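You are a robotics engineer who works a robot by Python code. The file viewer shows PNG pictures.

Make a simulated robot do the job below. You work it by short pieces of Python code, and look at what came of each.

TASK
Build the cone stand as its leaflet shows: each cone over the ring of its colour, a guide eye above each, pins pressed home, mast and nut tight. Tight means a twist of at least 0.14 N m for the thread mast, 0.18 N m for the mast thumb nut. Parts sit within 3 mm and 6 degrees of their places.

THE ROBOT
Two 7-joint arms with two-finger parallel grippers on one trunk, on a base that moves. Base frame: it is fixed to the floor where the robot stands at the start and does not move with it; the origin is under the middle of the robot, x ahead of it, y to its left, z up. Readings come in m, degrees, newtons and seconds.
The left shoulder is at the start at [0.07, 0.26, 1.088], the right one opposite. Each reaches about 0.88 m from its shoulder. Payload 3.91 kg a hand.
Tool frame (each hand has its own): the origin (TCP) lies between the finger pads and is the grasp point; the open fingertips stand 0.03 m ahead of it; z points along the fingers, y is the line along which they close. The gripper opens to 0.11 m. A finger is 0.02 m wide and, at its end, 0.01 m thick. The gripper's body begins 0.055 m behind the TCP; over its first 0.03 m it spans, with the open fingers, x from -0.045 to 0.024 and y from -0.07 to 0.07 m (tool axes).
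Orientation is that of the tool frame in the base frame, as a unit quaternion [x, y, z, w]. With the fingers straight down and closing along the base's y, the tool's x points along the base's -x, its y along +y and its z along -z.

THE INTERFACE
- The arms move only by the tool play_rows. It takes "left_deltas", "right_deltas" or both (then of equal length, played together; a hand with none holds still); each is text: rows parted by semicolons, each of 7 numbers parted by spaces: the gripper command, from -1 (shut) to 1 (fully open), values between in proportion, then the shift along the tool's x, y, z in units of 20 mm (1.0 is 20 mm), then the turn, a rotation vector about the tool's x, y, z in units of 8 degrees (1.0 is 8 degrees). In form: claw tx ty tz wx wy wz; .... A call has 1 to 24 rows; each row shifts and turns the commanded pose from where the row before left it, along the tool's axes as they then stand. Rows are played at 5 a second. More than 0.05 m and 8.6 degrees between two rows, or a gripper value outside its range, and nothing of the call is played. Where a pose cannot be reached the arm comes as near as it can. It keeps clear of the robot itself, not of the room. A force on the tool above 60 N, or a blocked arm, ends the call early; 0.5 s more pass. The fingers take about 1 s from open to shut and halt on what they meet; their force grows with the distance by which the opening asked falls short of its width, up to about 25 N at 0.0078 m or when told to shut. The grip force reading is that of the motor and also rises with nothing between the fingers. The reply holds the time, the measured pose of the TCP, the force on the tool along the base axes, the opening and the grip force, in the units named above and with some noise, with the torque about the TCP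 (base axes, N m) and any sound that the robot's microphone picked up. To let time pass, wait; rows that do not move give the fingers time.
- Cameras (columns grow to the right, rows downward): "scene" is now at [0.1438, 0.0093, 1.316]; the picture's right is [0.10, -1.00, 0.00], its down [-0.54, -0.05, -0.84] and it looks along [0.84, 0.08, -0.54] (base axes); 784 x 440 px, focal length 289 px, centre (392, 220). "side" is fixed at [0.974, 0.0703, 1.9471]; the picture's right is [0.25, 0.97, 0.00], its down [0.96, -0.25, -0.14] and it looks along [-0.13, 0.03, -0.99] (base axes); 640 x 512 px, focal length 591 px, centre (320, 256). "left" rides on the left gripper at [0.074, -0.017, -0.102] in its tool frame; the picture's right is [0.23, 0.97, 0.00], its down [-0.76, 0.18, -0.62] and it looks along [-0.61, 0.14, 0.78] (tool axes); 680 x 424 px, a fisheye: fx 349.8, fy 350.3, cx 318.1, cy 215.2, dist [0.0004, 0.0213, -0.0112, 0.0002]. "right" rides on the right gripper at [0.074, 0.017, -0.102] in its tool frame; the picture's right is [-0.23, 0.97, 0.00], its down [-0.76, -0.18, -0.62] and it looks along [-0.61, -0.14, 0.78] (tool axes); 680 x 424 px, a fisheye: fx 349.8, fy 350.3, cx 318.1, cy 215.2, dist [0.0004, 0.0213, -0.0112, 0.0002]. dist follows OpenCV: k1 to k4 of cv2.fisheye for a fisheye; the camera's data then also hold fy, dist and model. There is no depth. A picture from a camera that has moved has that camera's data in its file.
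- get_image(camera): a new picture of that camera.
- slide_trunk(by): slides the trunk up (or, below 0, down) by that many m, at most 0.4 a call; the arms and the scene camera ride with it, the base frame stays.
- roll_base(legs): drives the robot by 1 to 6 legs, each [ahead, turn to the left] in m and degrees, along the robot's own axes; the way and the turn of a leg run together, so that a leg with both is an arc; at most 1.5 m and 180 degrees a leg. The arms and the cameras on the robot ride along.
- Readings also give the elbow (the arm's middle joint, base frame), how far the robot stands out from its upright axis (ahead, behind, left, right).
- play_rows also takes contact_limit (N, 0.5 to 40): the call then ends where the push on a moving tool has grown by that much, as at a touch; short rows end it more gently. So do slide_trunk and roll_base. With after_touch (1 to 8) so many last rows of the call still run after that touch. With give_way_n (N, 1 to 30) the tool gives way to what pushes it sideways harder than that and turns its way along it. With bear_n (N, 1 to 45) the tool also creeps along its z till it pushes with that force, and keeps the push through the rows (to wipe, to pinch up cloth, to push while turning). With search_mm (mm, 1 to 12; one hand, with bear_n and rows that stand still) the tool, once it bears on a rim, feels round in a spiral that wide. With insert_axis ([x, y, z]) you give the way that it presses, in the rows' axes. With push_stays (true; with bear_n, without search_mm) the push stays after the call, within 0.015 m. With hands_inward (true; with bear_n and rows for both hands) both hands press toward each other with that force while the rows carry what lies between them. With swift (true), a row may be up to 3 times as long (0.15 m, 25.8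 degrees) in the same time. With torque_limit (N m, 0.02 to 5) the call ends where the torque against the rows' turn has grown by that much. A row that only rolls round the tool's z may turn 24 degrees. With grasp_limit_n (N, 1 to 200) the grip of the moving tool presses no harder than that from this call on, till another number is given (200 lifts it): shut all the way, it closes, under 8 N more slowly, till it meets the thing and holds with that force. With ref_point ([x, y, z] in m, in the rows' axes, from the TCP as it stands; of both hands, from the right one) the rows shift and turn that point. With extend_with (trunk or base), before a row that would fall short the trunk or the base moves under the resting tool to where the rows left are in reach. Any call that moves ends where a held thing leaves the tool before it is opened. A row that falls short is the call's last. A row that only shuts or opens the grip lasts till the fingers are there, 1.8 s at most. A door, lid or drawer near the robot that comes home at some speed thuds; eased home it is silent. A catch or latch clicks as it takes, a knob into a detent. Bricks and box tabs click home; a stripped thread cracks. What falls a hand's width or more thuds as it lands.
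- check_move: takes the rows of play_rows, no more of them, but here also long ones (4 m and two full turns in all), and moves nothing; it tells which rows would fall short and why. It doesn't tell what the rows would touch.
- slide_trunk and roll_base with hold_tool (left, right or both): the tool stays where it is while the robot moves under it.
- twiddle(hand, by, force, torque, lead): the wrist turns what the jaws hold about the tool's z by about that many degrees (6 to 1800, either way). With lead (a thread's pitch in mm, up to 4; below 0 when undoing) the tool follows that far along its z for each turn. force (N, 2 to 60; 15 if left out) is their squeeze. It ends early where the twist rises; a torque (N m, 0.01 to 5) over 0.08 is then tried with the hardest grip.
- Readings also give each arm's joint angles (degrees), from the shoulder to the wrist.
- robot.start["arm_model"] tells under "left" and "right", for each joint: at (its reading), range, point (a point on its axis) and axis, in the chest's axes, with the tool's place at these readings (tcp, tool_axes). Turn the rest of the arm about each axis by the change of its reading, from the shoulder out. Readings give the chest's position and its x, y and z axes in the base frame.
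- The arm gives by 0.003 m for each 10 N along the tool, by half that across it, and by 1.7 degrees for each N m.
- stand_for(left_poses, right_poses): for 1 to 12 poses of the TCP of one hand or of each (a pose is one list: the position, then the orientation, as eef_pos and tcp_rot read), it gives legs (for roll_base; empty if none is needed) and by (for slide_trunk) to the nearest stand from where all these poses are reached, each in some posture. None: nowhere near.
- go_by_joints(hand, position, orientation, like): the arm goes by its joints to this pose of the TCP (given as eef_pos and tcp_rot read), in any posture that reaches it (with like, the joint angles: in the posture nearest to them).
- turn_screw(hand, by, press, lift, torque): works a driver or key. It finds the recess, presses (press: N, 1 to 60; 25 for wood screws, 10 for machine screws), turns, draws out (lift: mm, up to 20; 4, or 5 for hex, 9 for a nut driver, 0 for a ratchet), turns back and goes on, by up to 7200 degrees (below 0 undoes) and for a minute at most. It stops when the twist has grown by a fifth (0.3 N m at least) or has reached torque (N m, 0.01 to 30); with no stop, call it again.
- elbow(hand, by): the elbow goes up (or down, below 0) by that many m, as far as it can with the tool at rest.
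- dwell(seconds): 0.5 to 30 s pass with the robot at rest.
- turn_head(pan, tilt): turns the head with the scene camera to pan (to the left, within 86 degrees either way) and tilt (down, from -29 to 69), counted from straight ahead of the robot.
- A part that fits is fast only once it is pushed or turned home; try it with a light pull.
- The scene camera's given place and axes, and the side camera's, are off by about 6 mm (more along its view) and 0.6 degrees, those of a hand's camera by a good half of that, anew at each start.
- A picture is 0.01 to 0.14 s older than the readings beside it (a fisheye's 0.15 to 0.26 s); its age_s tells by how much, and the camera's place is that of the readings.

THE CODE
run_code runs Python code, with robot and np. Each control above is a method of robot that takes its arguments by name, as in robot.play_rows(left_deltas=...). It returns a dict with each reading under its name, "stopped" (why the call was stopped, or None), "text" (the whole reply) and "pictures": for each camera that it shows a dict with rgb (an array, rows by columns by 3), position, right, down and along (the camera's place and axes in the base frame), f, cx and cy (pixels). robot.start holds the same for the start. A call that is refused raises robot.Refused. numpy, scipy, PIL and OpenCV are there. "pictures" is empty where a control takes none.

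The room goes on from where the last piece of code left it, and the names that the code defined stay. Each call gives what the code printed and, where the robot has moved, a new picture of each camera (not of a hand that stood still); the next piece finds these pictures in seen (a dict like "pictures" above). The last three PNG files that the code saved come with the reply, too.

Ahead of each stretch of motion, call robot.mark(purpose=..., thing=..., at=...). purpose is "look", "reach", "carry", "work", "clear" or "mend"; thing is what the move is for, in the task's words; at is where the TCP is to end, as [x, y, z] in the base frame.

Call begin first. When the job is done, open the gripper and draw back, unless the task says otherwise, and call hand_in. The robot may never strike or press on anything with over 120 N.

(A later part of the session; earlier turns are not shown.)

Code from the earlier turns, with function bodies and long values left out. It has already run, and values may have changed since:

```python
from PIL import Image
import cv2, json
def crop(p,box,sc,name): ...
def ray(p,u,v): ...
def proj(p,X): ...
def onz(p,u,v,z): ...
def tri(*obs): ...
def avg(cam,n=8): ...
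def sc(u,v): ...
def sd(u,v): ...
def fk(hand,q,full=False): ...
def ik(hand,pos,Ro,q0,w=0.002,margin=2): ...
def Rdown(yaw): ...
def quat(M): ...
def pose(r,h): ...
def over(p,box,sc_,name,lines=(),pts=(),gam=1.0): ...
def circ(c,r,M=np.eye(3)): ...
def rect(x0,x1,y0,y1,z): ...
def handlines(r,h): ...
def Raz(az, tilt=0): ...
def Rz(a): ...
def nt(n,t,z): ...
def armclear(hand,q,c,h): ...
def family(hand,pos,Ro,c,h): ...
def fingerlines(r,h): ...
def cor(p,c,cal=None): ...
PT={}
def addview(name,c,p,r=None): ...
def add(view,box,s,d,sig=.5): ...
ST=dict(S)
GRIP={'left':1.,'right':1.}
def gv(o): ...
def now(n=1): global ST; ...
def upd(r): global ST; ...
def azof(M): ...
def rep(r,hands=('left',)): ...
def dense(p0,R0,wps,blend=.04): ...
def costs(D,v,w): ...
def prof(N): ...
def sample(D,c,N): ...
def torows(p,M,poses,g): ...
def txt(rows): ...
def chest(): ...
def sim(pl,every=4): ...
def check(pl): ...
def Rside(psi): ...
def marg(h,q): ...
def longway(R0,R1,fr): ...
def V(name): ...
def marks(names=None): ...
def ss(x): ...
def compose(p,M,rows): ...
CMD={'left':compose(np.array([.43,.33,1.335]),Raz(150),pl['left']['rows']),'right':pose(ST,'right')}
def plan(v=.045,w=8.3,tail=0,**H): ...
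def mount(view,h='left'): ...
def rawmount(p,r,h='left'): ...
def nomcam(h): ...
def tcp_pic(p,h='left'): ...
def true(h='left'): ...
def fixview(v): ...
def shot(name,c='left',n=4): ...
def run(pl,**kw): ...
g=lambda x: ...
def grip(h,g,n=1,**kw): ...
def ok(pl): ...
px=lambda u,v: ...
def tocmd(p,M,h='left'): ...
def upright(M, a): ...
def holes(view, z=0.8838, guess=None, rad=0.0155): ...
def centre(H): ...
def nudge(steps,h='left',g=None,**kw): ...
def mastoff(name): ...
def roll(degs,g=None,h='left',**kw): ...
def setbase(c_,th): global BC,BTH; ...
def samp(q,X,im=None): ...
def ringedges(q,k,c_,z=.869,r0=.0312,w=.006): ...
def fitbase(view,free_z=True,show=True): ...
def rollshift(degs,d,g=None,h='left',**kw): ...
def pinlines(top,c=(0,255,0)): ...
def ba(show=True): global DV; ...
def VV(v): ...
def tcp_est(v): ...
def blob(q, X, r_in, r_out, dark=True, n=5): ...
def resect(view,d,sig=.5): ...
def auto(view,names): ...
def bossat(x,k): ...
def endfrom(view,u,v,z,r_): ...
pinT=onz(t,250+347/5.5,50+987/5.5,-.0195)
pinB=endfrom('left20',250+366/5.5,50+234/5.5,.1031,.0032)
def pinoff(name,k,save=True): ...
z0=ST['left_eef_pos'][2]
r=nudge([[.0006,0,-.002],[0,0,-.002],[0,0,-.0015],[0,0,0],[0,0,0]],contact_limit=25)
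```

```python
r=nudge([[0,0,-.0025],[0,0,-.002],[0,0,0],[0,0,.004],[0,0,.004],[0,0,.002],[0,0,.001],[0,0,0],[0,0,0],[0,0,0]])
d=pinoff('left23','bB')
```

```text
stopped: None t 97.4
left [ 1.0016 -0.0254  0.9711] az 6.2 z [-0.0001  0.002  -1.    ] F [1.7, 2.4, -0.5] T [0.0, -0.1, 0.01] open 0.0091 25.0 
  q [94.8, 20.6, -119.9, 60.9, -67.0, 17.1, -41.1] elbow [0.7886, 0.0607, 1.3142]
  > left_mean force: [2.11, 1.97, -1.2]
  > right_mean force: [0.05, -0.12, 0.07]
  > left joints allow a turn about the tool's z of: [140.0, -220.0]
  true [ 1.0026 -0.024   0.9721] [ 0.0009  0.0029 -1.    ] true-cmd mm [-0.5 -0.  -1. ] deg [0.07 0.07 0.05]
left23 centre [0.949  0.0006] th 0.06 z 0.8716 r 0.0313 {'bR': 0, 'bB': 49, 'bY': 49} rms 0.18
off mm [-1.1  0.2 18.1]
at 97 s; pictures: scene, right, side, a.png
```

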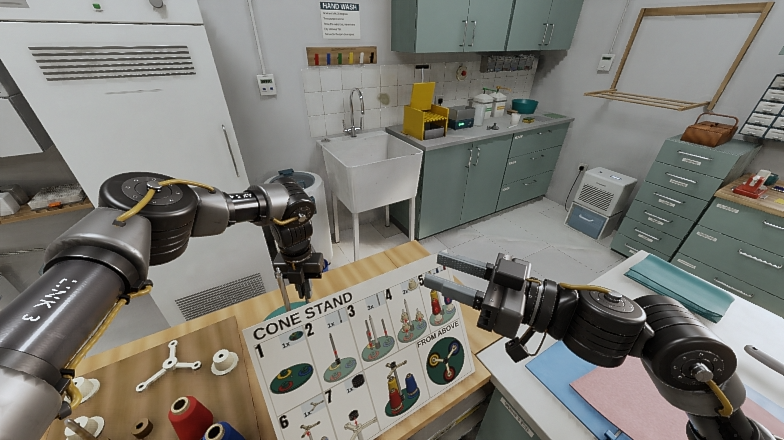

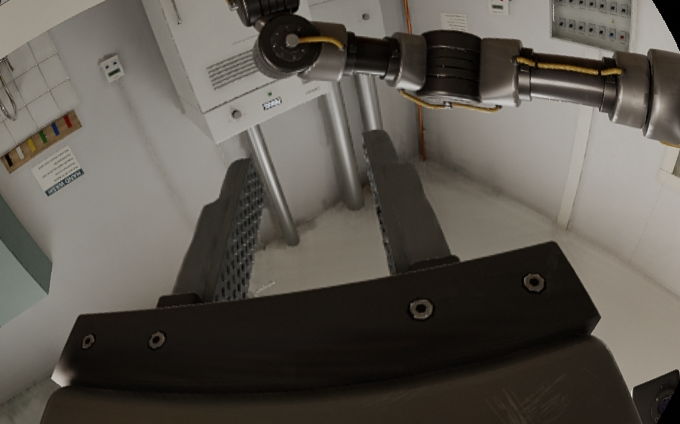

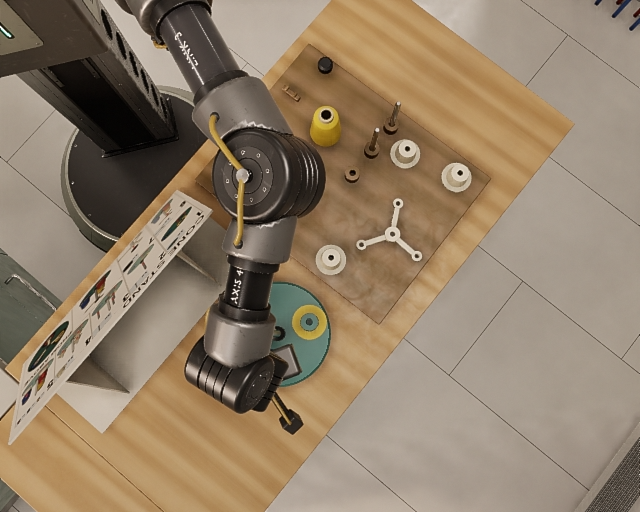

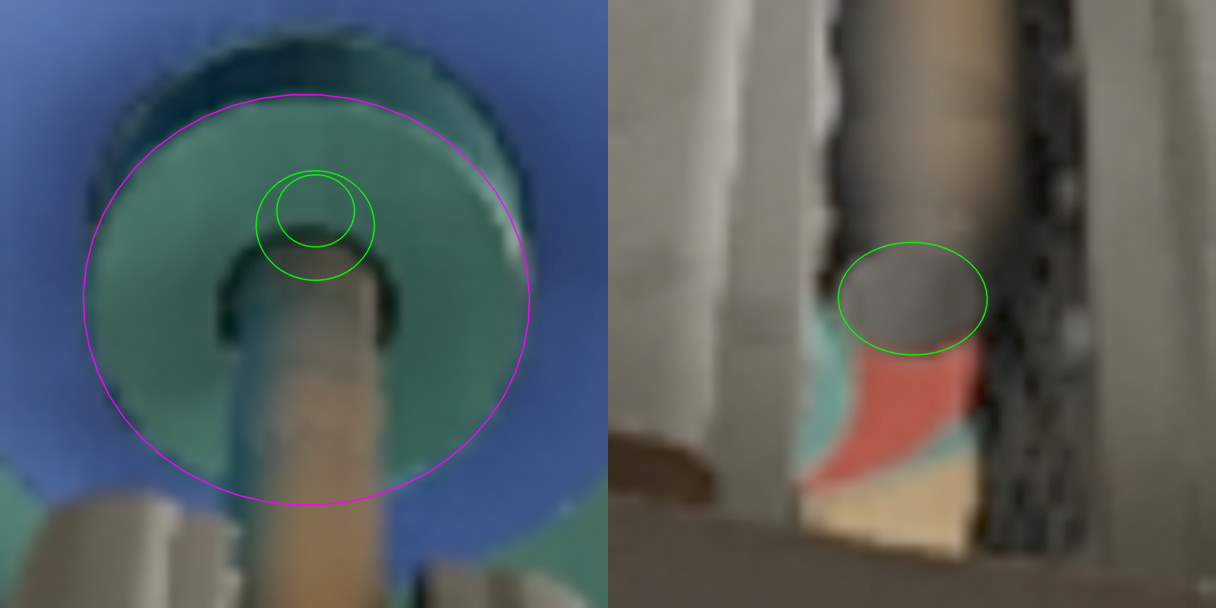

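```python
r=nudge([[0,0,.0018],[0,0,0],[0,0,0],[0,0,0]]);held=r['left_mean force'][2]<-2.5 and ST['left_eef_pos'][2]<z0+.001;print('held',held)
def pinblob(view,k):
    q=V(view);im=q['rgb'].astype(np.float32);sat=(im.max(2)-im.min(2))/(im.max(2)+1);sc_=np.clip(1-sat/.14,0,1)*(im.max(2)>110)
    c_=PT[k].copy()
    for it in range(5):
        g=np.mgrid[-.006:.0061:.0002,-.006:.0061:.0002].reshape(2,-1).T;g=g[np.hypot(*g.T)<(.006 if it<2 else .004)];X=c_+np.c_[g,0*g[:,0]];w=samp(q,X[None],sc_.astype(np.float32))[0];c_=(X*w[:,None]).sum(0)/w.sum()
    return proj(q,c_)
def showpts(view,d,name='a.png',s=8,hw=22,gam=.9):
    ims=[]
    for k,u in d.items():
        u0=np.round(u).astype(int);im=over(V(view),(u0[0]-hw,u0[1]-hw,u0[0]+hw,u0[1]+hw),s,None,gam=gam)
        c_=((np.array(u)-u0+hw)*s).astype(int);cv2.drawMarker(im,(int(c_[0]),int(c_[1])),(255,0,255),cv2.MARKER_CROSS,14,1);ims.append(im)
    Image.fromarray(np.hstack(ims)).save(name)
if held:
    P2=PT['pin2'];robot.mark(purpose='clear',thing='pin',at=[1.002,-.024,1.045])
    r=grip('left',gv(.03));p,M=CMD['left']
    robot.mark(purpose='reach',thing='pin',at=(P2-[0,0,.02]).tolist())
    pl=plan(tail=1,left=dict(wps=[([p[0],p[1],1.05],M,.02),([1.0,.03,1.052],None,.03),([.94,.09,1.052],None,.05),([P2[0],P2[1],1.05],None,.02),(P2+[0,0,.045],Raz(85))]));sim(pl)
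    if ok(pl): r=run(pl)
    shot('left24');d={k:pinblob('left24',k) for k in ('pin2','pin1')};showpts('left24',d);print(d)
```

```text
stopped: None t 98.3
left [ 1.0017 -0.0253  0.9711] az 6.2 z [-0.0001  0.002  -1.    ] F [1.8, 2.4, -4.2] T [-0.01, -0.13, -0.03] open 0.0091 25.2 
  q [94.9, 20.6, -119.8, 61.0, -67.1, 17.1, -41.0] elbow [0.786, 0.0632, 1.3117]
  > left_mean force: [2.25, 1.78, -4.93]
  > right_mean force: [0.18, 0.09, -0.47]
  > left joints allow a turn about the tool's z of: [140.0, -220.0]
  true [ 1.0026 -0.024   0.9721] [ 0.0002  0.0027 -1.    ] true-cmd mm [-0.5 -0.  -2.8] deg [0.07 0.1  0.04]
held True
stopped: None t 100.2
left [ 1.0021 -0.0251  0.9719] az 6.1 z [-0.0001  0.002  -1.    ] F [1.0, 0.0, -0.1] T [0.0, 0.0, 0.04] open 0.0303 0.1 
  q [94.8, 20.7, -119.8, 60.9, -67.1, 17.2, -41.1] elbow [0.786, 0.0632, 1.3117]
  > left_mean force: [-0.04, 0.27, -0.28]
  > right_mean force: [-0.06, 0.03, 0.11]
  > left joints allow a turn about the tool's z of: [140.0, -220.0]
left 16 rows
  0 [ 1.003 -0.024  0.989] [  96.   21. -117.   61.  -70.   17.  -42.] 0.0 0.0
  4 [0.959 0.071 1.052] [ 102.   37. -111.   74.  -80.   13.  -29.] 0.0 0.0
  8 [0.818 0.161 1.051] [ 106.   64. -109.  105.  -84.    5.    3.] 0.0 0.0
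  12 [0.673 0.244 1.05 ] [ 141.   82. -147.  118.  -84.    4.   23.] 26.2 2.4
  13 [0.662 0.251 1.039] [ 139.   84. -147.  117.  -84.    2.   25.] 30.5 3.1
  14 [0.661 0.251 1.03 ] [ 139.   85. -147.  117.  -84.    1.   26.] 26.4 2.9
  15 [0.661 0.251 1.03 ] [ 139.   85. -147.  117.  -84.    1.   26.] 26.4 2.9
left hand would fall short: row 13, 14 (row 13: joint 3, 5 at its end (1 is at the shoulder); short by 0.035 m and 7.0 degrees; another posture of the arm reaches the last pose; with extend_with the robot looks for a place from which the rows are in reach)
code45:7: RuntimeWarning: invalid value encountered in divide
  g=np.mgrid[-.006:.0061:.0002,-.006:.0061:.0002].reshape(2,-1).T;g=g[np.hypot(*g.T)<(.006 if it<2 else .004)];X=c_+np.c_[g,0*g[:,0]];w=samp(q,X[None],sc_.astype(np.float32))[0];c_=(X*w[:,None]).sum(0)/w.sum()
code45:12: RuntimeWarning: invalid value encountered in cast
  u0=np.round(u).astype(int);im=over(V(view),(u0[0]-hw,u0[1]-hw,u0[0]+hw,u0[1]+hw),s,None,gam=gam)
code45:12: RuntimeWarning: overflow encountered in scalar subtract
  u0=np.round(u).astype(int);im=over(V(view),(u0[0]-hw,u0[1]-hw,u0[0]+hw,u0[1]+hw),s,None,gam=gam)
Traceback (most recent call last):
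  File "code45", line 21, in <module>
    shot('left24');d={k:pinblob('left24',k) for k in ('pin2','pin1')};showpts('left24',d);print(d)
                                                                      ~~~~~~~^^^^^^^^^^^^
  File "code45", line 12, in showpts
    u0=np.round(u).astype(int);im=over(V(view),(u0[0]-hw,u0[1]-hw,u0[0]+hw,u0[1]+hw),s,None,gam=gam)
                                  ~~~~^^^^^^^^^^^^^^^^^^^^^^^^^^^^^^^^^^^^^^^^^^^^^^^^^^^^^^^^^^^^^^
  File "code5", line 4, in over
    im=Image.fromarray(p['rgb']).crop(box);im=np.array(im.resize((int(im.width*sc_),int(im.height*sc_)),Image.BICUBIC))
ValueError: Coordinate 'right' is less than 'left'
at 100 s; pictures: scene, right, left, side
```

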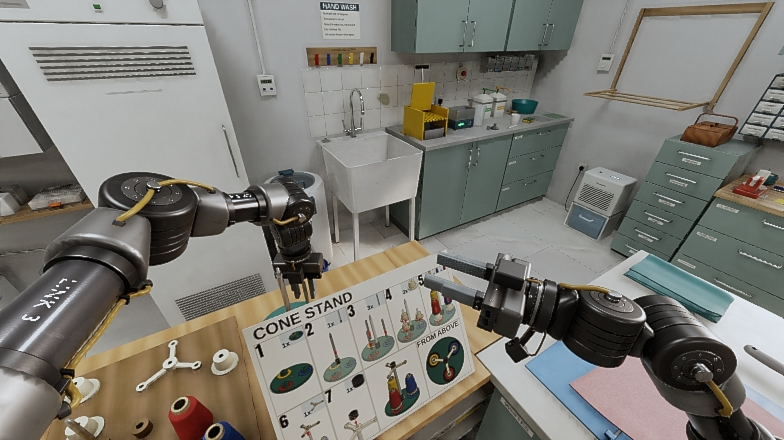

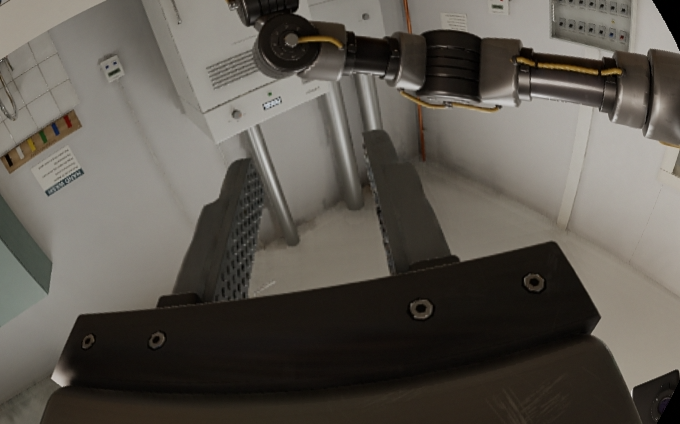

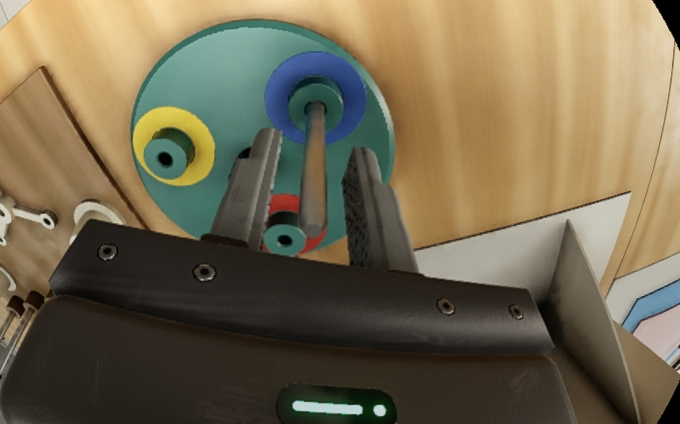

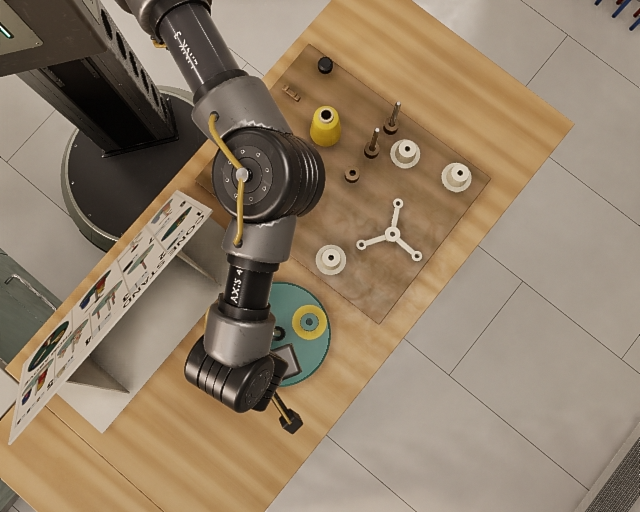

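```python
def chk(wps,dz=0,n=22):
    p,M=CMD['left'];D=dense(p-[0,0,dz],M,[(np.array(w[0])-[0,0,dz],)+tuple(w[1:]) for w in wps]);c_=costs(D,.045,8.3)
    pp,s_,sl=D;xs=np.linspace(0,c_[-1],n+1)
    ps=[(np.array([np.interp(x,c_,pp[:,k]) for k in range(3)]),sl(np.interp(x,c_,s_)).as_matrix()) for x in xs]
    t=robot.check_move(left_deltas=txt(torows(p,M,ps,[GRIP['left']]*len(ps))))['text'];return t,ps
p,M=CMD['left']
for dz in (.06,.09,.12):
    print('== dz',dz)
    for nm,X,az in (('pin2',[.66,.251,1.04],85),('pin1',[.624,.298,1.04],126),('yel',[.6045,.177,1.02],126),('nut',[.477,.208,.95],126),('blue',[.678,.015,1.02],126)):
        t,ps=chk([([p[0],p[1],1.05],M,.02),([.94,.09,1.05],None,.05),([X[0],X[1],max(X[2],1.02)],None,.03),(np.array(X)-[0,0,.06],Raz(az))],dz)
        c,Cx=chest();q=np.array(ST['left_joint angles']);Q=[]
        for pp,MM in ps: q,e,a=ik('left',Cx.T@(pp-c),Cx.T@MM,q,w=.02,margin=.2);Q.append(q)
        print(nm,t[:110],Q[-4].round(0),Q[-1].round(0),np.abs(np.diff(Q,axis=0)).max().round(0))
    print('low blue',chk([([p[0],p[1],.94],M)],dz,3)[0][:100])
```

```text
== dz 0.06
pin2 every row is in reach [ 111.   88. -123.  117.  -79.   -5.   12.] [ 103.   89. -129.  114.  -66.  -10.   18.] 7.0
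pin1 every row is in reach [ 108.   96. -117.  114.  -83.   -5.   36.] [ 103.   97. -126.  109.  -69.   -9.   47.] 8.0
yel every row is in reach [ 100.   88. -120.  135.  -76.  -13.   63.] [  89.   88. -126.  130.  -61.  -22.   72.] 8.0
nut every row is in reach [  94.  118. -119.  140.  -75.  -20.   38.] [  82.  100. -147.  124.  -29.  -29.   42.] 31.0
blue every row is in reach [  92.   54. -114.  139.  -74.  -16.  101.] [  82.   52. -117.  134.  -69.  -26.  115.] 11.0
low blue every row is in reach
== dz 0.09
pin2 every row is in reach [ 100.   87. -119.  115.  -72.   -8.   10.] [  90.   86. -124.  111.  -59.  -11.   16.] 7.0
pin1 every row is in reach [ 101.   95. -118.  112.  -74.   -7.   35.] [  94.   94. -126.  107.  -59.   -9.   46.] 8.0
yel every row is in reach [  91.   86. -118.  132.  -69.  -18.   60.] [  81.   85. -125.  126.  -53.  -24.   69.] 8.0
nut every row is in reach [  87.  114. -125.  136.  -61.  -25.   33.] [  70.   91. -147.  120.  -15.  -29.   43.] 19.0
blue every row is in reach [  87.   53. -114.  135.  -72.  -20.   97.] [  77.   52. -116.  130.  -66.  -29.  110.] 10.0
low blue every row is in reach
== dz 0.12
pin2 every row is in reach [  96.   85. -122.  113.  -65.   -9.    8.] [  85.   83. -125.  107.  -51.  -12.   15.] 6.0
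pin1 every row is in reach [  86.   92. -111.  110.  -66.   -8.   34.] [  76.   90. -117.  104.  -50.   -9.   46.] 7.0
yel every row is in reach [  78.   85. -112.  128.  -63.  -21.   57.] [  67.   82. -116.  122.  -47.  -26.   66.] 8.0
nut every row is in reach [  78.  108. -129.  132.  -45.  -28.   29.] [  62.   83. -147.  115.   -6.  -28.   45.] 15.0
blue every row is in reach [  78.   54. -108.  131.  -73.  -24.   93.] [  68.   52. -110.  125.  -66.  -32.  105.] 10.0
low blue every row is in reach
at 100 s; pictures: scene, side
```

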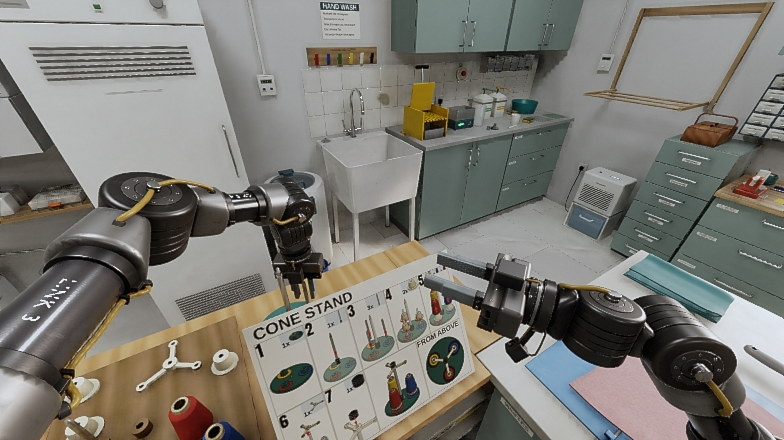

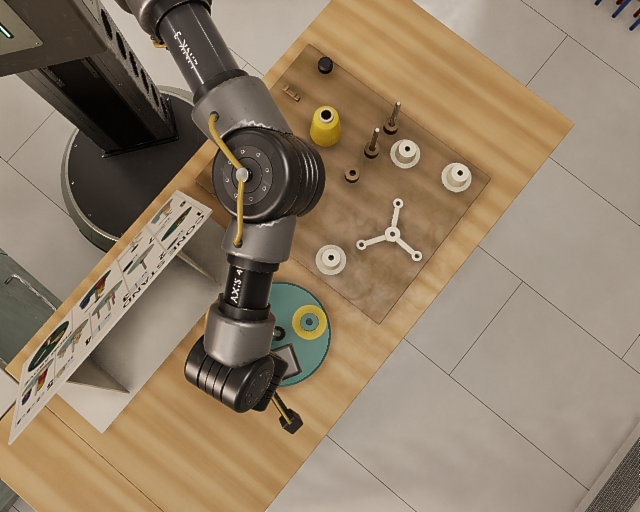

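```python
robot.mark(purpose='clear',thing='pin',at=[1.002,-.024,1.052])
r=robot.slide_trunk(by=.08);rep(r);CMD['left']=(CMD['left'][0]+[0,0,.08],CMD['left'][1]);print(true()[0]-CMD['left'][0]);p,M=CMD['left']
robot.mark(purpose='reach',thing='pin',at=(P2-[0,0,.02]).tolist())
pl=plan(tail=1,left=dict(wps=[([1.0,.03,1.054],None,.03),([.94,.09,1.052],None,.05),([P2[0],P2[1],1.045],None,.015),(P2+[0,0,.045],Raz(85))]))
assert ok(pl);r=run(pl)
shot('left24');d={k:pinblob('left24',k) for k in ('pin2','pin1')};print(d);showpts('left24',d)
```

```text
stopped: None t 101.7
left [ 1.0019 -0.0253  1.0515] az 6.1 z [ 0.0019  0.0021 -1.    ] F [-0.1, 0.0, -0.6] T [0.01, 0.0, 0.01] open 0.0303 0.0 
  q [94.7, 20.6, -120.0, 60.7, -66.9, 17.2, -41.2] elbow [0.7907, 0.0599, 1.393]
[ 0.0003 -0.0001 -0.0033]
stopped: None t 105.1
left [0.6586 0.2495 1.0266] az 85.1 z [ 0.0071  0.0011 -1.    ] F [0.7, 0.4, 0.1] T [0.01, 0.0, -0.04] open 0.0303 0.1 
  q [93.0, 90.8, -112.5, 116.2, -72.1, -8.6, 19.2] elbow [0.4513, 0.3343, 1.3664]
  > left joints allow a turn about the tool's z of: [190.0, -150.0]
  true [0.6586 0.251  1.0282] [ 0.0052 -0.0003 -1.    ] true-cmd mm [-2.  -0.2 -2.1] deg [-0.02 -0.3   0.1 ]
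{'pin2': array([318.6068, 144.3456]), 'pin1': array([246.082 ,  34.7561])}
at 105 s; pictures: scene, right, left, side, a.png
```

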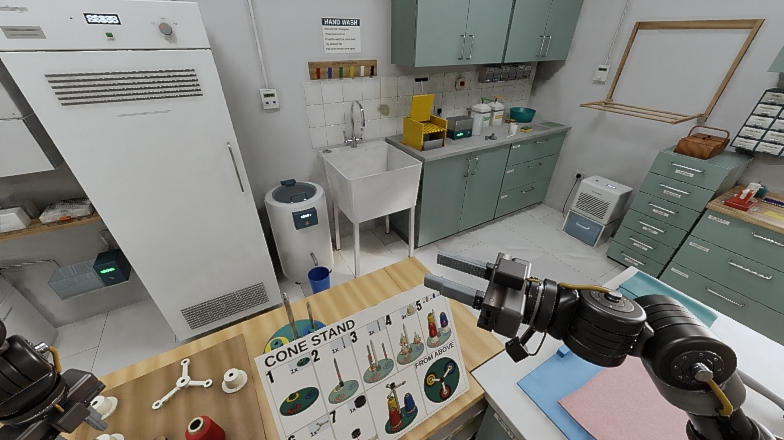

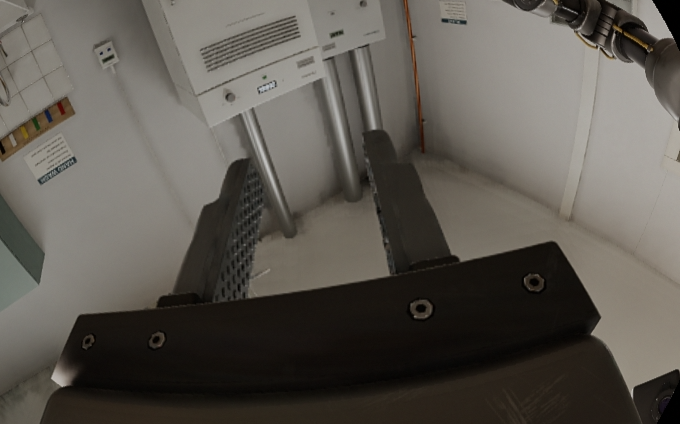

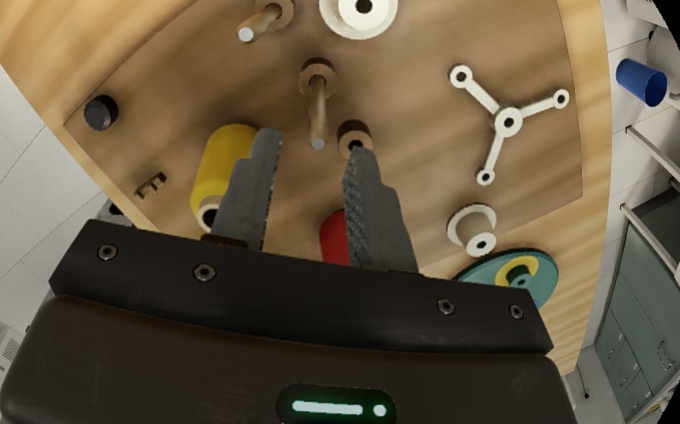

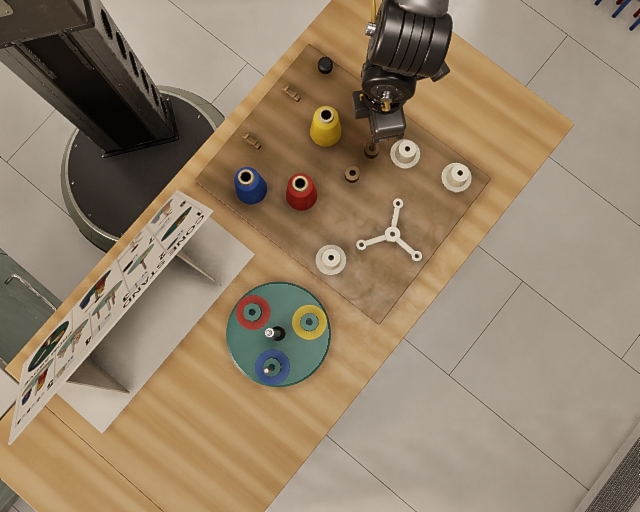

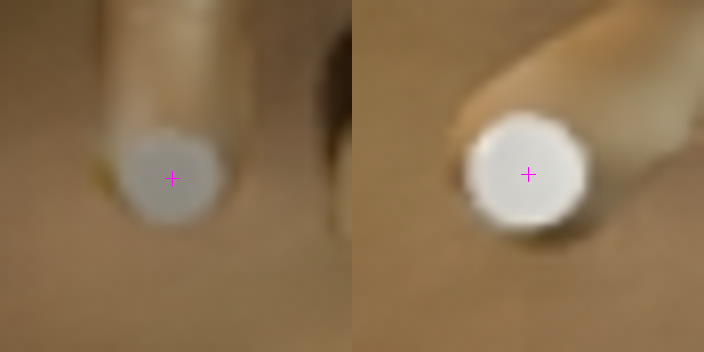

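```python
def darkblob(view,X,r_=.005):
    q=V(view);im=q['rgb'].astype(np.float32).sum(2);W=r_*2.6;n=78;a=np.linspace(-W,W,n);gx,gy=np.meshgrid(a,a,indexing='ij')
    Xs=np.array(X)+np.stack([gx,gy,0*gx],-1);val=samp(q,Xs,im);rr=np.hypot(gx,gy)
    lo=np.percentile(val[rr<r_*1.3],12);hi=np.percentile(val[rr<r_*2],88);m=(val<(lo+hi)/2).astype(np.uint8)
    nl,lab=cv2.connectedComponents(m);l=np.bincount(lab[(rr<r_*.9)&(m>0)]).argmax();mm=lab==l
    if mm[0].any() or mm[-1].any() or mm[:,0].any() or mm[:,-1].any(): return None
    return proj(q,Xs[mm].mean(0)),np.sqrt(mm.sum()/np.pi)*(a[1]-a[0])
def auto(view,names):
    d={}
    for k in names:
        try: o=darkblob(view,PT[k],.009 if k in('red','yel','blue') else .005)
        except Exception: o=None
        if o is not None: d[k]=o[0];print(k,o[0].round(1),'r %.1f'%(o[1]*1000),end='; ')
    print();return d
d.update(auto('left24',['h3','eye1','eye2','eye3','hub']));add('left24',(0,0),1,d,.4)
e,EM=resect('left24',d);off=e-CMD['left'][0];print(e,off)
r=run(plan(v=.022,tail=1,left=dict(wps=[(P2-[0,0,.020]-off,Raz(85))])))
shot('left25');u=pinblob('left25','pin2');pinT=onz(mount('left25'),*u,-.020);print(u,pinT)
assert abs(pinT[1])<.002 and abs(pinT[0])<.004
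r=grip('left',-1)
shot('left26');d={k:pinblob('left26',k) for k in ('pin2','pin1')};d.update(auto('left26',['h2','h3','eye1','eye2','eye3','hub']));showpts('left26',d,s=4);u=d.pop('pin2')
e,EM=resect('left26',d);print(EM.T@(P2-e),u)
```

```text
h3 [481.6 244.9] r 5.0; eye1 [461.3  76.9] r 4.3; eye2 [485.8 177.2] r 4.1; eye3 [561.1  99.2] r 4.3; hub [508.9 122.6] r 4.7; 
left24 [-0.33 -0.44  1.39 -0.06 -0.01 -0.03] res [-0.3 -0.5  0.2  0.4  0.1  0.2  0.  -0.4  0.3  0.4 -0.7 -0.1  0.1  0.1]
[0.6583 0.2504 1.0269] [-0.0023 -0.0009 -0.0034]
stopped: None t 106.6
left [0.6614 0.2501 0.9643] az 85.1 z [ 0.0043  0.0012 -1.    ] F [0.3, -0.5, 0.5] T [0.01, 0.01, 0.02] open 0.0303 0.0 
  q [84.0, 86.0, -117.8, 109.9, -57.8, -11.3, 15.8] elbow [0.4832, 0.3319, 1.3571]
  > left joints allow a turn about the tool's z of: [180.0, -150.0]
  true [0.6612 0.2528 0.9651] [ 0.0039 -0.0002 -1.    ] true-cmd mm [-1.7  0.7 -3.6] deg [-0.01 -0.22 -0.04]
[312.0129 230.5338] [ 0.0011 -0.     -0.02  ]
stopped: None t 107.4
left [0.6608 0.2515 0.9659] az 85.1 z [ 0.0043  0.0012 -1.    ] F [-0.3, 0.1, 1.0] T [-0.02, 0.0, -0.01] open 0.0088 25.0 
  q [84.1, 86.0, -117.7, 109.9, -57.9, -11.3, 15.8] elbow [0.4787, 0.3274, 1.3616]
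  > left_mean force: [0.02, -0.02, 0.69]
  > right_mean force: [0.13, 0.05, -0.03]
  > left joints allow a turn about the tool's z of: [180.0, -150.0]
h2 [375.   18.1] r 5.3; eye1 [491.1 106.5] r 4.3; eye2 [510.2 219.4] r 4.1; eye3 [600.3 130.8] r 4.2; hub [542.1 160. ] r 4.7; 
Traceback (most recent call last):
  File "code48", line 22, in <module>
    shot('left26');d={k:pinblob('left26',k) for k in ('pin2','pin1')};d.update(auto('left26',['h2','h3','eye1','eye2','eye3','hub']));showpts('left26',d,s=4);u=d.pop('pin2')
                                                                                                                                      ~~~~~~~^^^^^^^^^^^^^^^^
  File "code45", line 12, in showpts
    u0=np.round(u).astype(int);im=over(V(view),(u0[0]-hw,u0[1]-hw,u0[0]+hw,u0[1]+hw),s,None,gam=gam)
                                  ~~~~^^^^^^^^^^^^^^^^^^^^^^^^^^^^^^^^^^^^^^^^^^^^^^^^^^^^^^^^^^^^^^
  File "code5", line 4, in over
    im=Image.fromarray(p['rgb']).crop(box);im=np.array(im.resize((int(im.width*sc_),int(im.height*sc_)),Image.BICUBIC))
ValueError: Coordinate 'right' is less than 'left'
at 107 s; pictures: scene, left, side
```

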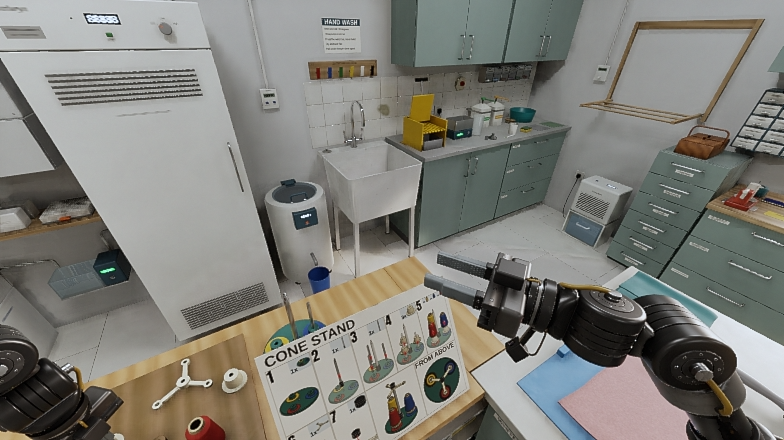

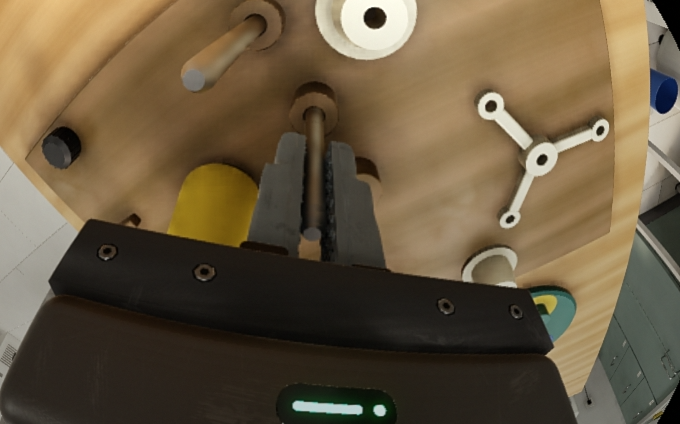

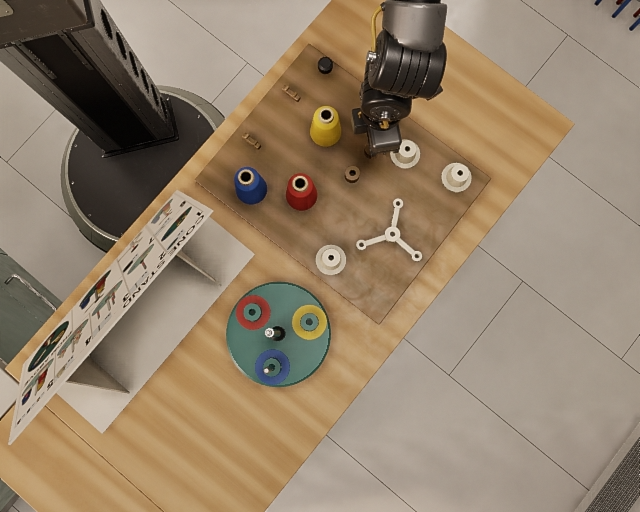

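```python
d.pop('pin2',None);e,EM=resect('left26',d);pinT=EM.T@(P2-e);print(pinT);pinT=onz(mount('left26'),311.5,233.5,pinT[2]);pinA=EM.T@np.array([0,0,-1.]);pinA[1]=0;pinB=pinT+pinA*.1226;print(pinT,pinB)
def clear(pl):
    c,Cx=chest();q=np.array(ST['left_joint angles']);m=[]
    for p,M in pl['left']['poses']:
        q,e,a=ik('left',Cx.T@(p-c),Cx.T@M,q,w=.02,margin=.2);m.append(armclear('left',q,c,0)[0])
    print('arm axis to leaflet',round(min(m),3),'q end',q.round(0));return min(m)
p,M=CMD['left'];Mb=upright(Raz(63),pinA);G=PT['bR']+[0,0,.010]-Mb@pinB
robot.mark(purpose='carry',thing='pin',at=(G-[0,0,.028]).tolist())
pl=plan(tail=1,left=dict(wps=[(p+[0,0,.075],M,.04),([.86,.06,1.048],None,.05),([G[0],G[1],1.048],Mb,.015),(G,Mb)]))
assert clear(pl)>.095 and ok(pl);r=run(pl)
d=pinoff('left27','bR')
```

```text
left26 [-0.09  1.19  0.57 -0.05 -0.07 -0.  ] res [-0.1  0.1  0.4  0.1 -0.  -0.4  0.1  0.4 -0.6 -0.1  0.1  0.1]
[-0.0005 -0.0001 -0.0195]
[-0.0007  0.0002 -0.0195] [-0.0005  0.0002  0.1031]
arm axis to leaflet 0.11 q end [  85.   33. -106.   89.  -72.   -3.   28.]
stopped: None t 110.8
left [ 0.8995 -0.0344  0.998 ] az 63.0 z [ 0.001  -0.0017 -1.    ] F [-0.4, -0.5, 0.3] T [-0.02, -0.04, 0.01] open 0.0087 25.1 
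  q [88.4, 32.6, -111.9, 90.0, -67.0, -1.3, 30.4] elbow [0.7604, 0.1338, 1.3563]
  > left joints allow a turn about the tool's z of: [210.0, -140.0]
  true [ 0.8989 -0.033   0.9996] [ 0.0043 -0.0022 -1.    ] true-cmd mm [-2.6  1.3 -0. ] deg [-0.07 -0.27  0.05]
left27 centre [ 0.9493 -0.0006] th 0.13 z 0.8723 r 0.0313 {'bR': 57, 'bB': 35, 'bY': 0} rms 0.51
off mm [ 1.6 -2.2 -8.6]
at 111 s; pictures: scene, left, side, a.png
```

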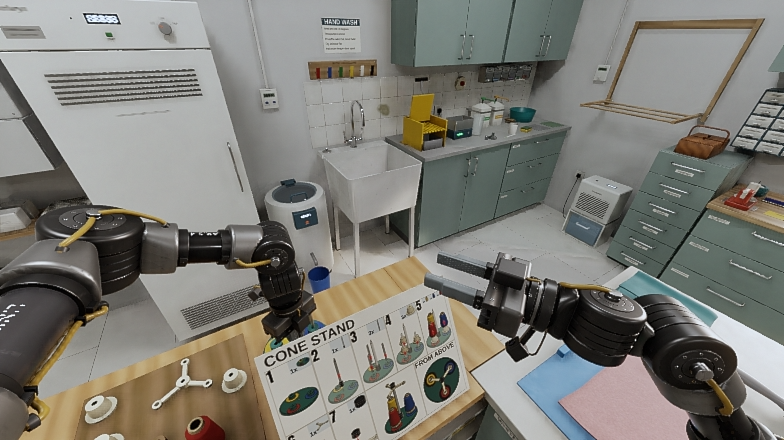

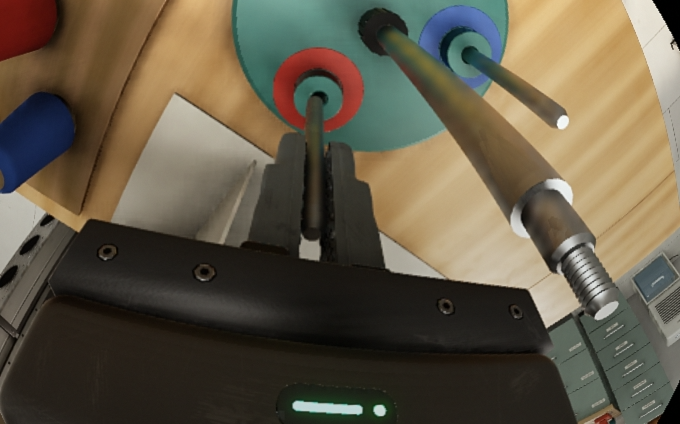

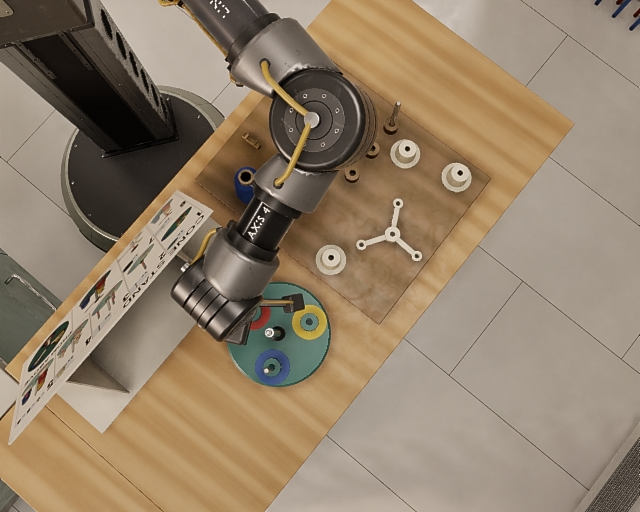

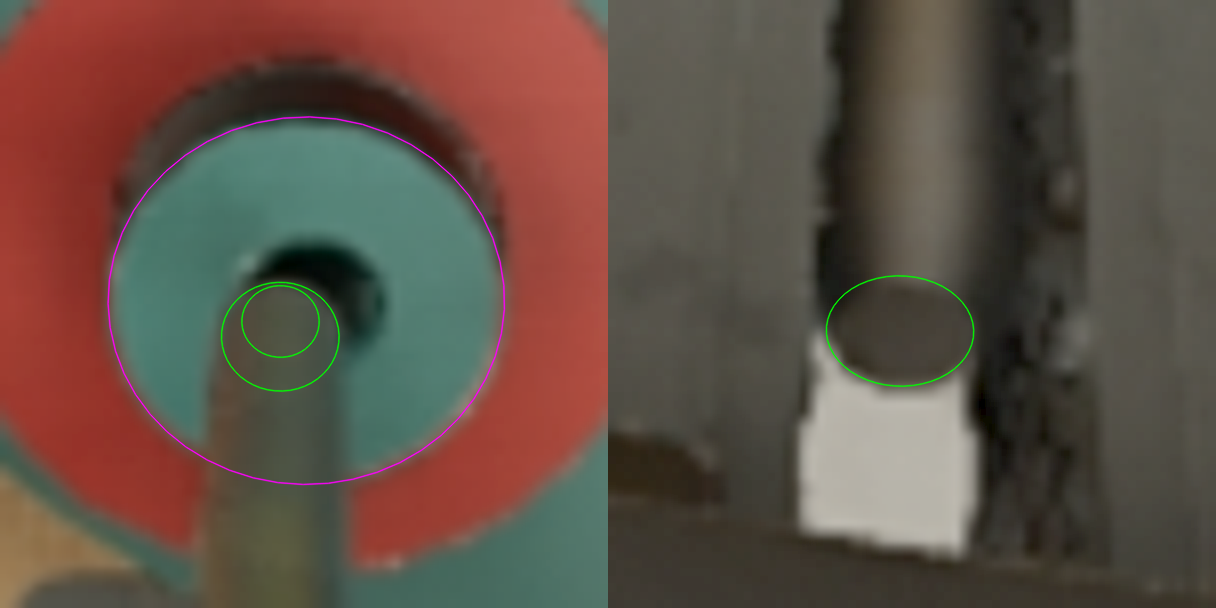

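```python
def pressin(d):
    robot.mark(purpose='work',thing='pin',at=(CMD['left'][0]+d-[0,0,.018]).tolist())
    n=int(np.ceil((-d[2]+.018+.008-.003)/.003))
    return nudge([[d[0]*.7,d[1]*.7,-.0015],[d[0]*.3,d[1]*.3,-.0015]]+[[0,0,-.003]]*n,contact_limit=13)
r=pressin(d*[.9,.9,1]);d=pinoff('left28','bR')
```

```text
stopped: stopped in row 12 (left hand): the force on the tool changed by as much as was asked; the commanded pose now lies on the row's line, as far along as the tool got t 113.7
left [ 0.9009 -0.0369  0.9709] az 63.1 z [-0.001   0.0017 -1.    ] F [-2.2, 2.0, -0.4] T [0.0, 0.0, -0.03] open 0.0087 24.7 
  q [85.4, 31.0, -112.4, 86.2, -65.2, -2.3, 28.6] elbow [0.7649, 0.1229, 1.3376]
  > left joints allow a turn about the tool's z of: [210.0, -150.0]
  > heard: snap
  > stopped in row 12 (left hand): the force on the tool changed by as much as was asked; the commanded pose now lies on the row's line, as far along as the tool got
  true [ 0.9014 -0.0352  0.9725] [-0.0015  0.0019 -1.    ] true-cmd mm [-1.5  1.   8.9] deg [0.16 0.06 0.04]
left28 centre [ 0.9496 -0.0002] th 0.14 z 0.8723 r 0.0313 {'bR': 52, 'bB': 34, 'bY': 0} rms 0.16
off mm [-0.1  0.  18.4]
at 114 s; pictures: scene, left, side, a.png
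```

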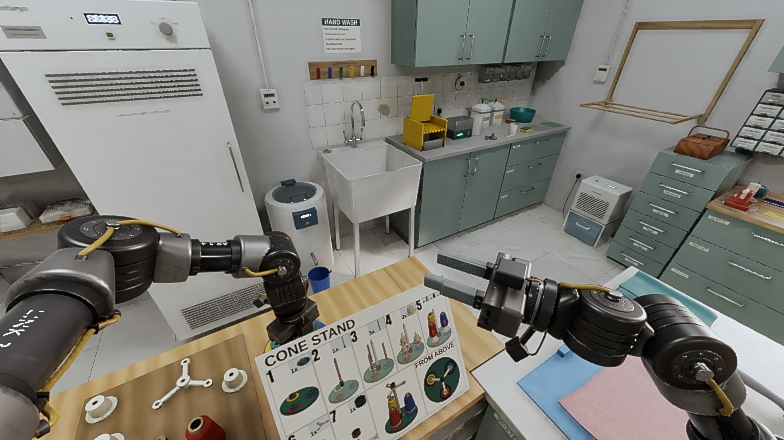

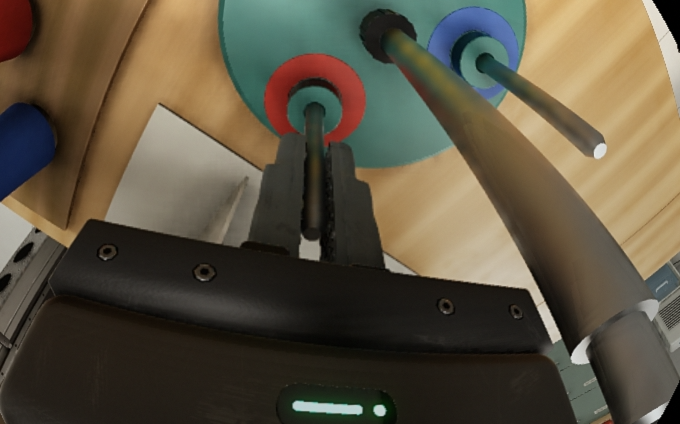

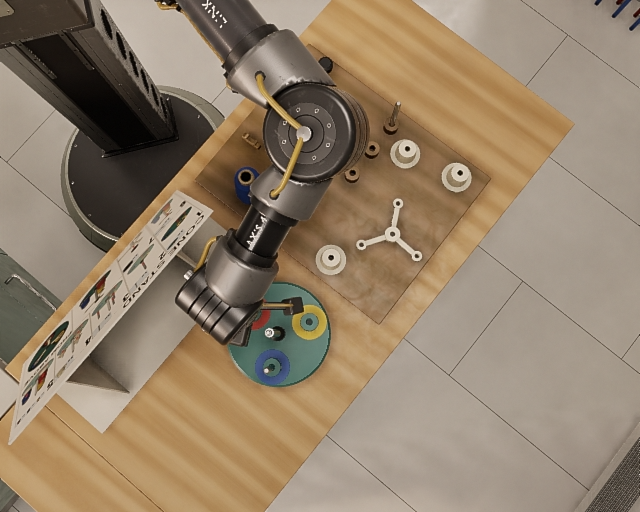

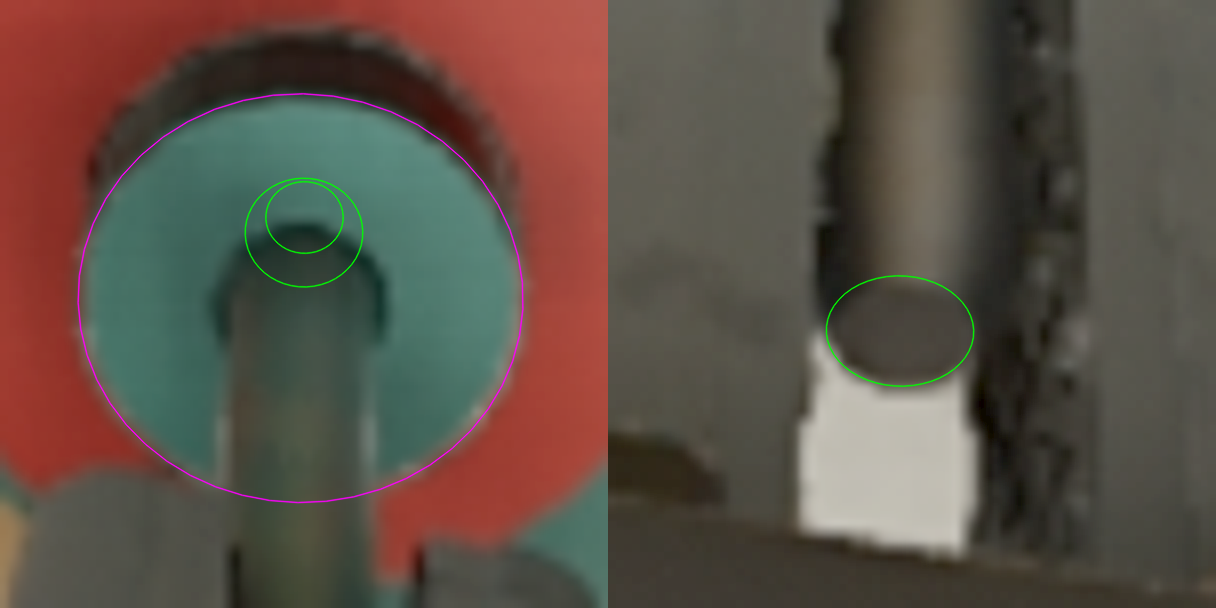

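```python
def pull():
    z0=ST['left_eef_pos'][2];r=nudge([[0,0,.0022],[0,0,0],[0,0,0],[0,0,0]]);h=r['left_mean force'][2]<-2.2 and ST['left_eef_pos'][2]<z0+.001;print('held',h);return h
assert pull()
P1=PT['pin1'];robot.mark(purpose='clear',thing='pin',at=[.901,-.035,1.05])
r=grip('left',gv(.03));p,M=CMD['left']
robot.mark(purpose='reach',thing='pin',at=(P1-[0,0,.02]).tolist())
pl=plan(tail=1,left=dict(wps=[([p[0],p[1],1.052],M,.02),([.86,.06,1.052],None,.05),([P1[0],P1[1],1.045],None,.015),(P1+[0,0,.045],Raz(140))]))
assert ok(pl);r=run(pl)
shot('left29');d={'pin1':pinblob('left29','pin1')};d.update(auto('left29',['h1','h2','eye1','eye2','eye3','hub']));showpts('left29',d,s=4);add('left29',(0,0),1,d,.4)
e,EM=resect('left29',d);off=e-CMD['left'][0];print(e,off)
```

```text
stopped: None t 114.5
left [ 0.9011 -0.0371  0.9709] az 63.1 z [-0.0021  0.0034 -1.    ] F [-2.1, 3.8, -2.5] T [0.01, 0.02, -0.01] open 0.0087 25.0 
  q [85.4, 30.9, -112.4, 86.3, -65.3, -2.4, 28.8] elbow [0.7649, 0.1229, 1.3376]
  > left_mean force: [-2.86, 3.16, -3.01]
  > right_mean force: [-0.31, -0.03, -0.18]
  > left joints allow a turn about the tool's z of: [210.0, -150.0]
  true [ 0.9016 -0.0354  0.9724] [-0.003   0.0032 -1.    ] true-cmd mm [ 0.2 -0.2 -2.3] deg [0.08 0.08 0.02]
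held True
stopped: None t 116.5
left [ 0.901  -0.0369  0.9707] az 63.1 z [-0.001   0.0017 -1.    ] F [-0.3, 0.2, -0.7] T [0.0, 0.01, 0.01] open 0.0299 0.0 
  q [85.4, 31.2, -112.4, 86.5, -65.1, -2.5, 28.7] elbow [0.7623, 0.1253, 1.3359]
  > left_mean force: [-0.25, 0.63, 0.41]
  > right_mean force: [0.0, 0.15, -0.14]
  > left joints allow a turn about the tool's z of: [210.0, -150.0]
stopped: None t 120.1
left [0.6236 0.2969 1.0282] az 140.1 z [ 0.0038 -0.0014 -1.    ] F [-0.3, 0.0, -0.1] T [-0.01, 0.03, 0.01] open 0.0299 0.0 
  q [97.5, 98.6, -114.4, 111.5, -74.3, -7.1, 62.4] elbow [0.4026, 0.3302, 1.3598]
  > left joints allow a turn about the tool's z of: [230.0, -110.0]
  true [0.6225 0.298  1.0286] [ 0.0039 -0.0015 -1.    ] true-cmd mm [-1.8 -0.3 -1.7] deg [-0.08 -0.22  0.29]
h1 [484.3 175.8] r 5.1; eye1 [365.4 221.5] r 3.8; 
left29 [-0.73 -0.41 -0.93 -0.17 -0.2   0.13] res [ 0.2 -0.6  0.2  0.2 -1.4  0.9]
[0.6214 0.2972 1.0293] [-0.0028 -0.0011 -0.001 ]
at 120 s; pictures: scene, left, side, a.png
```

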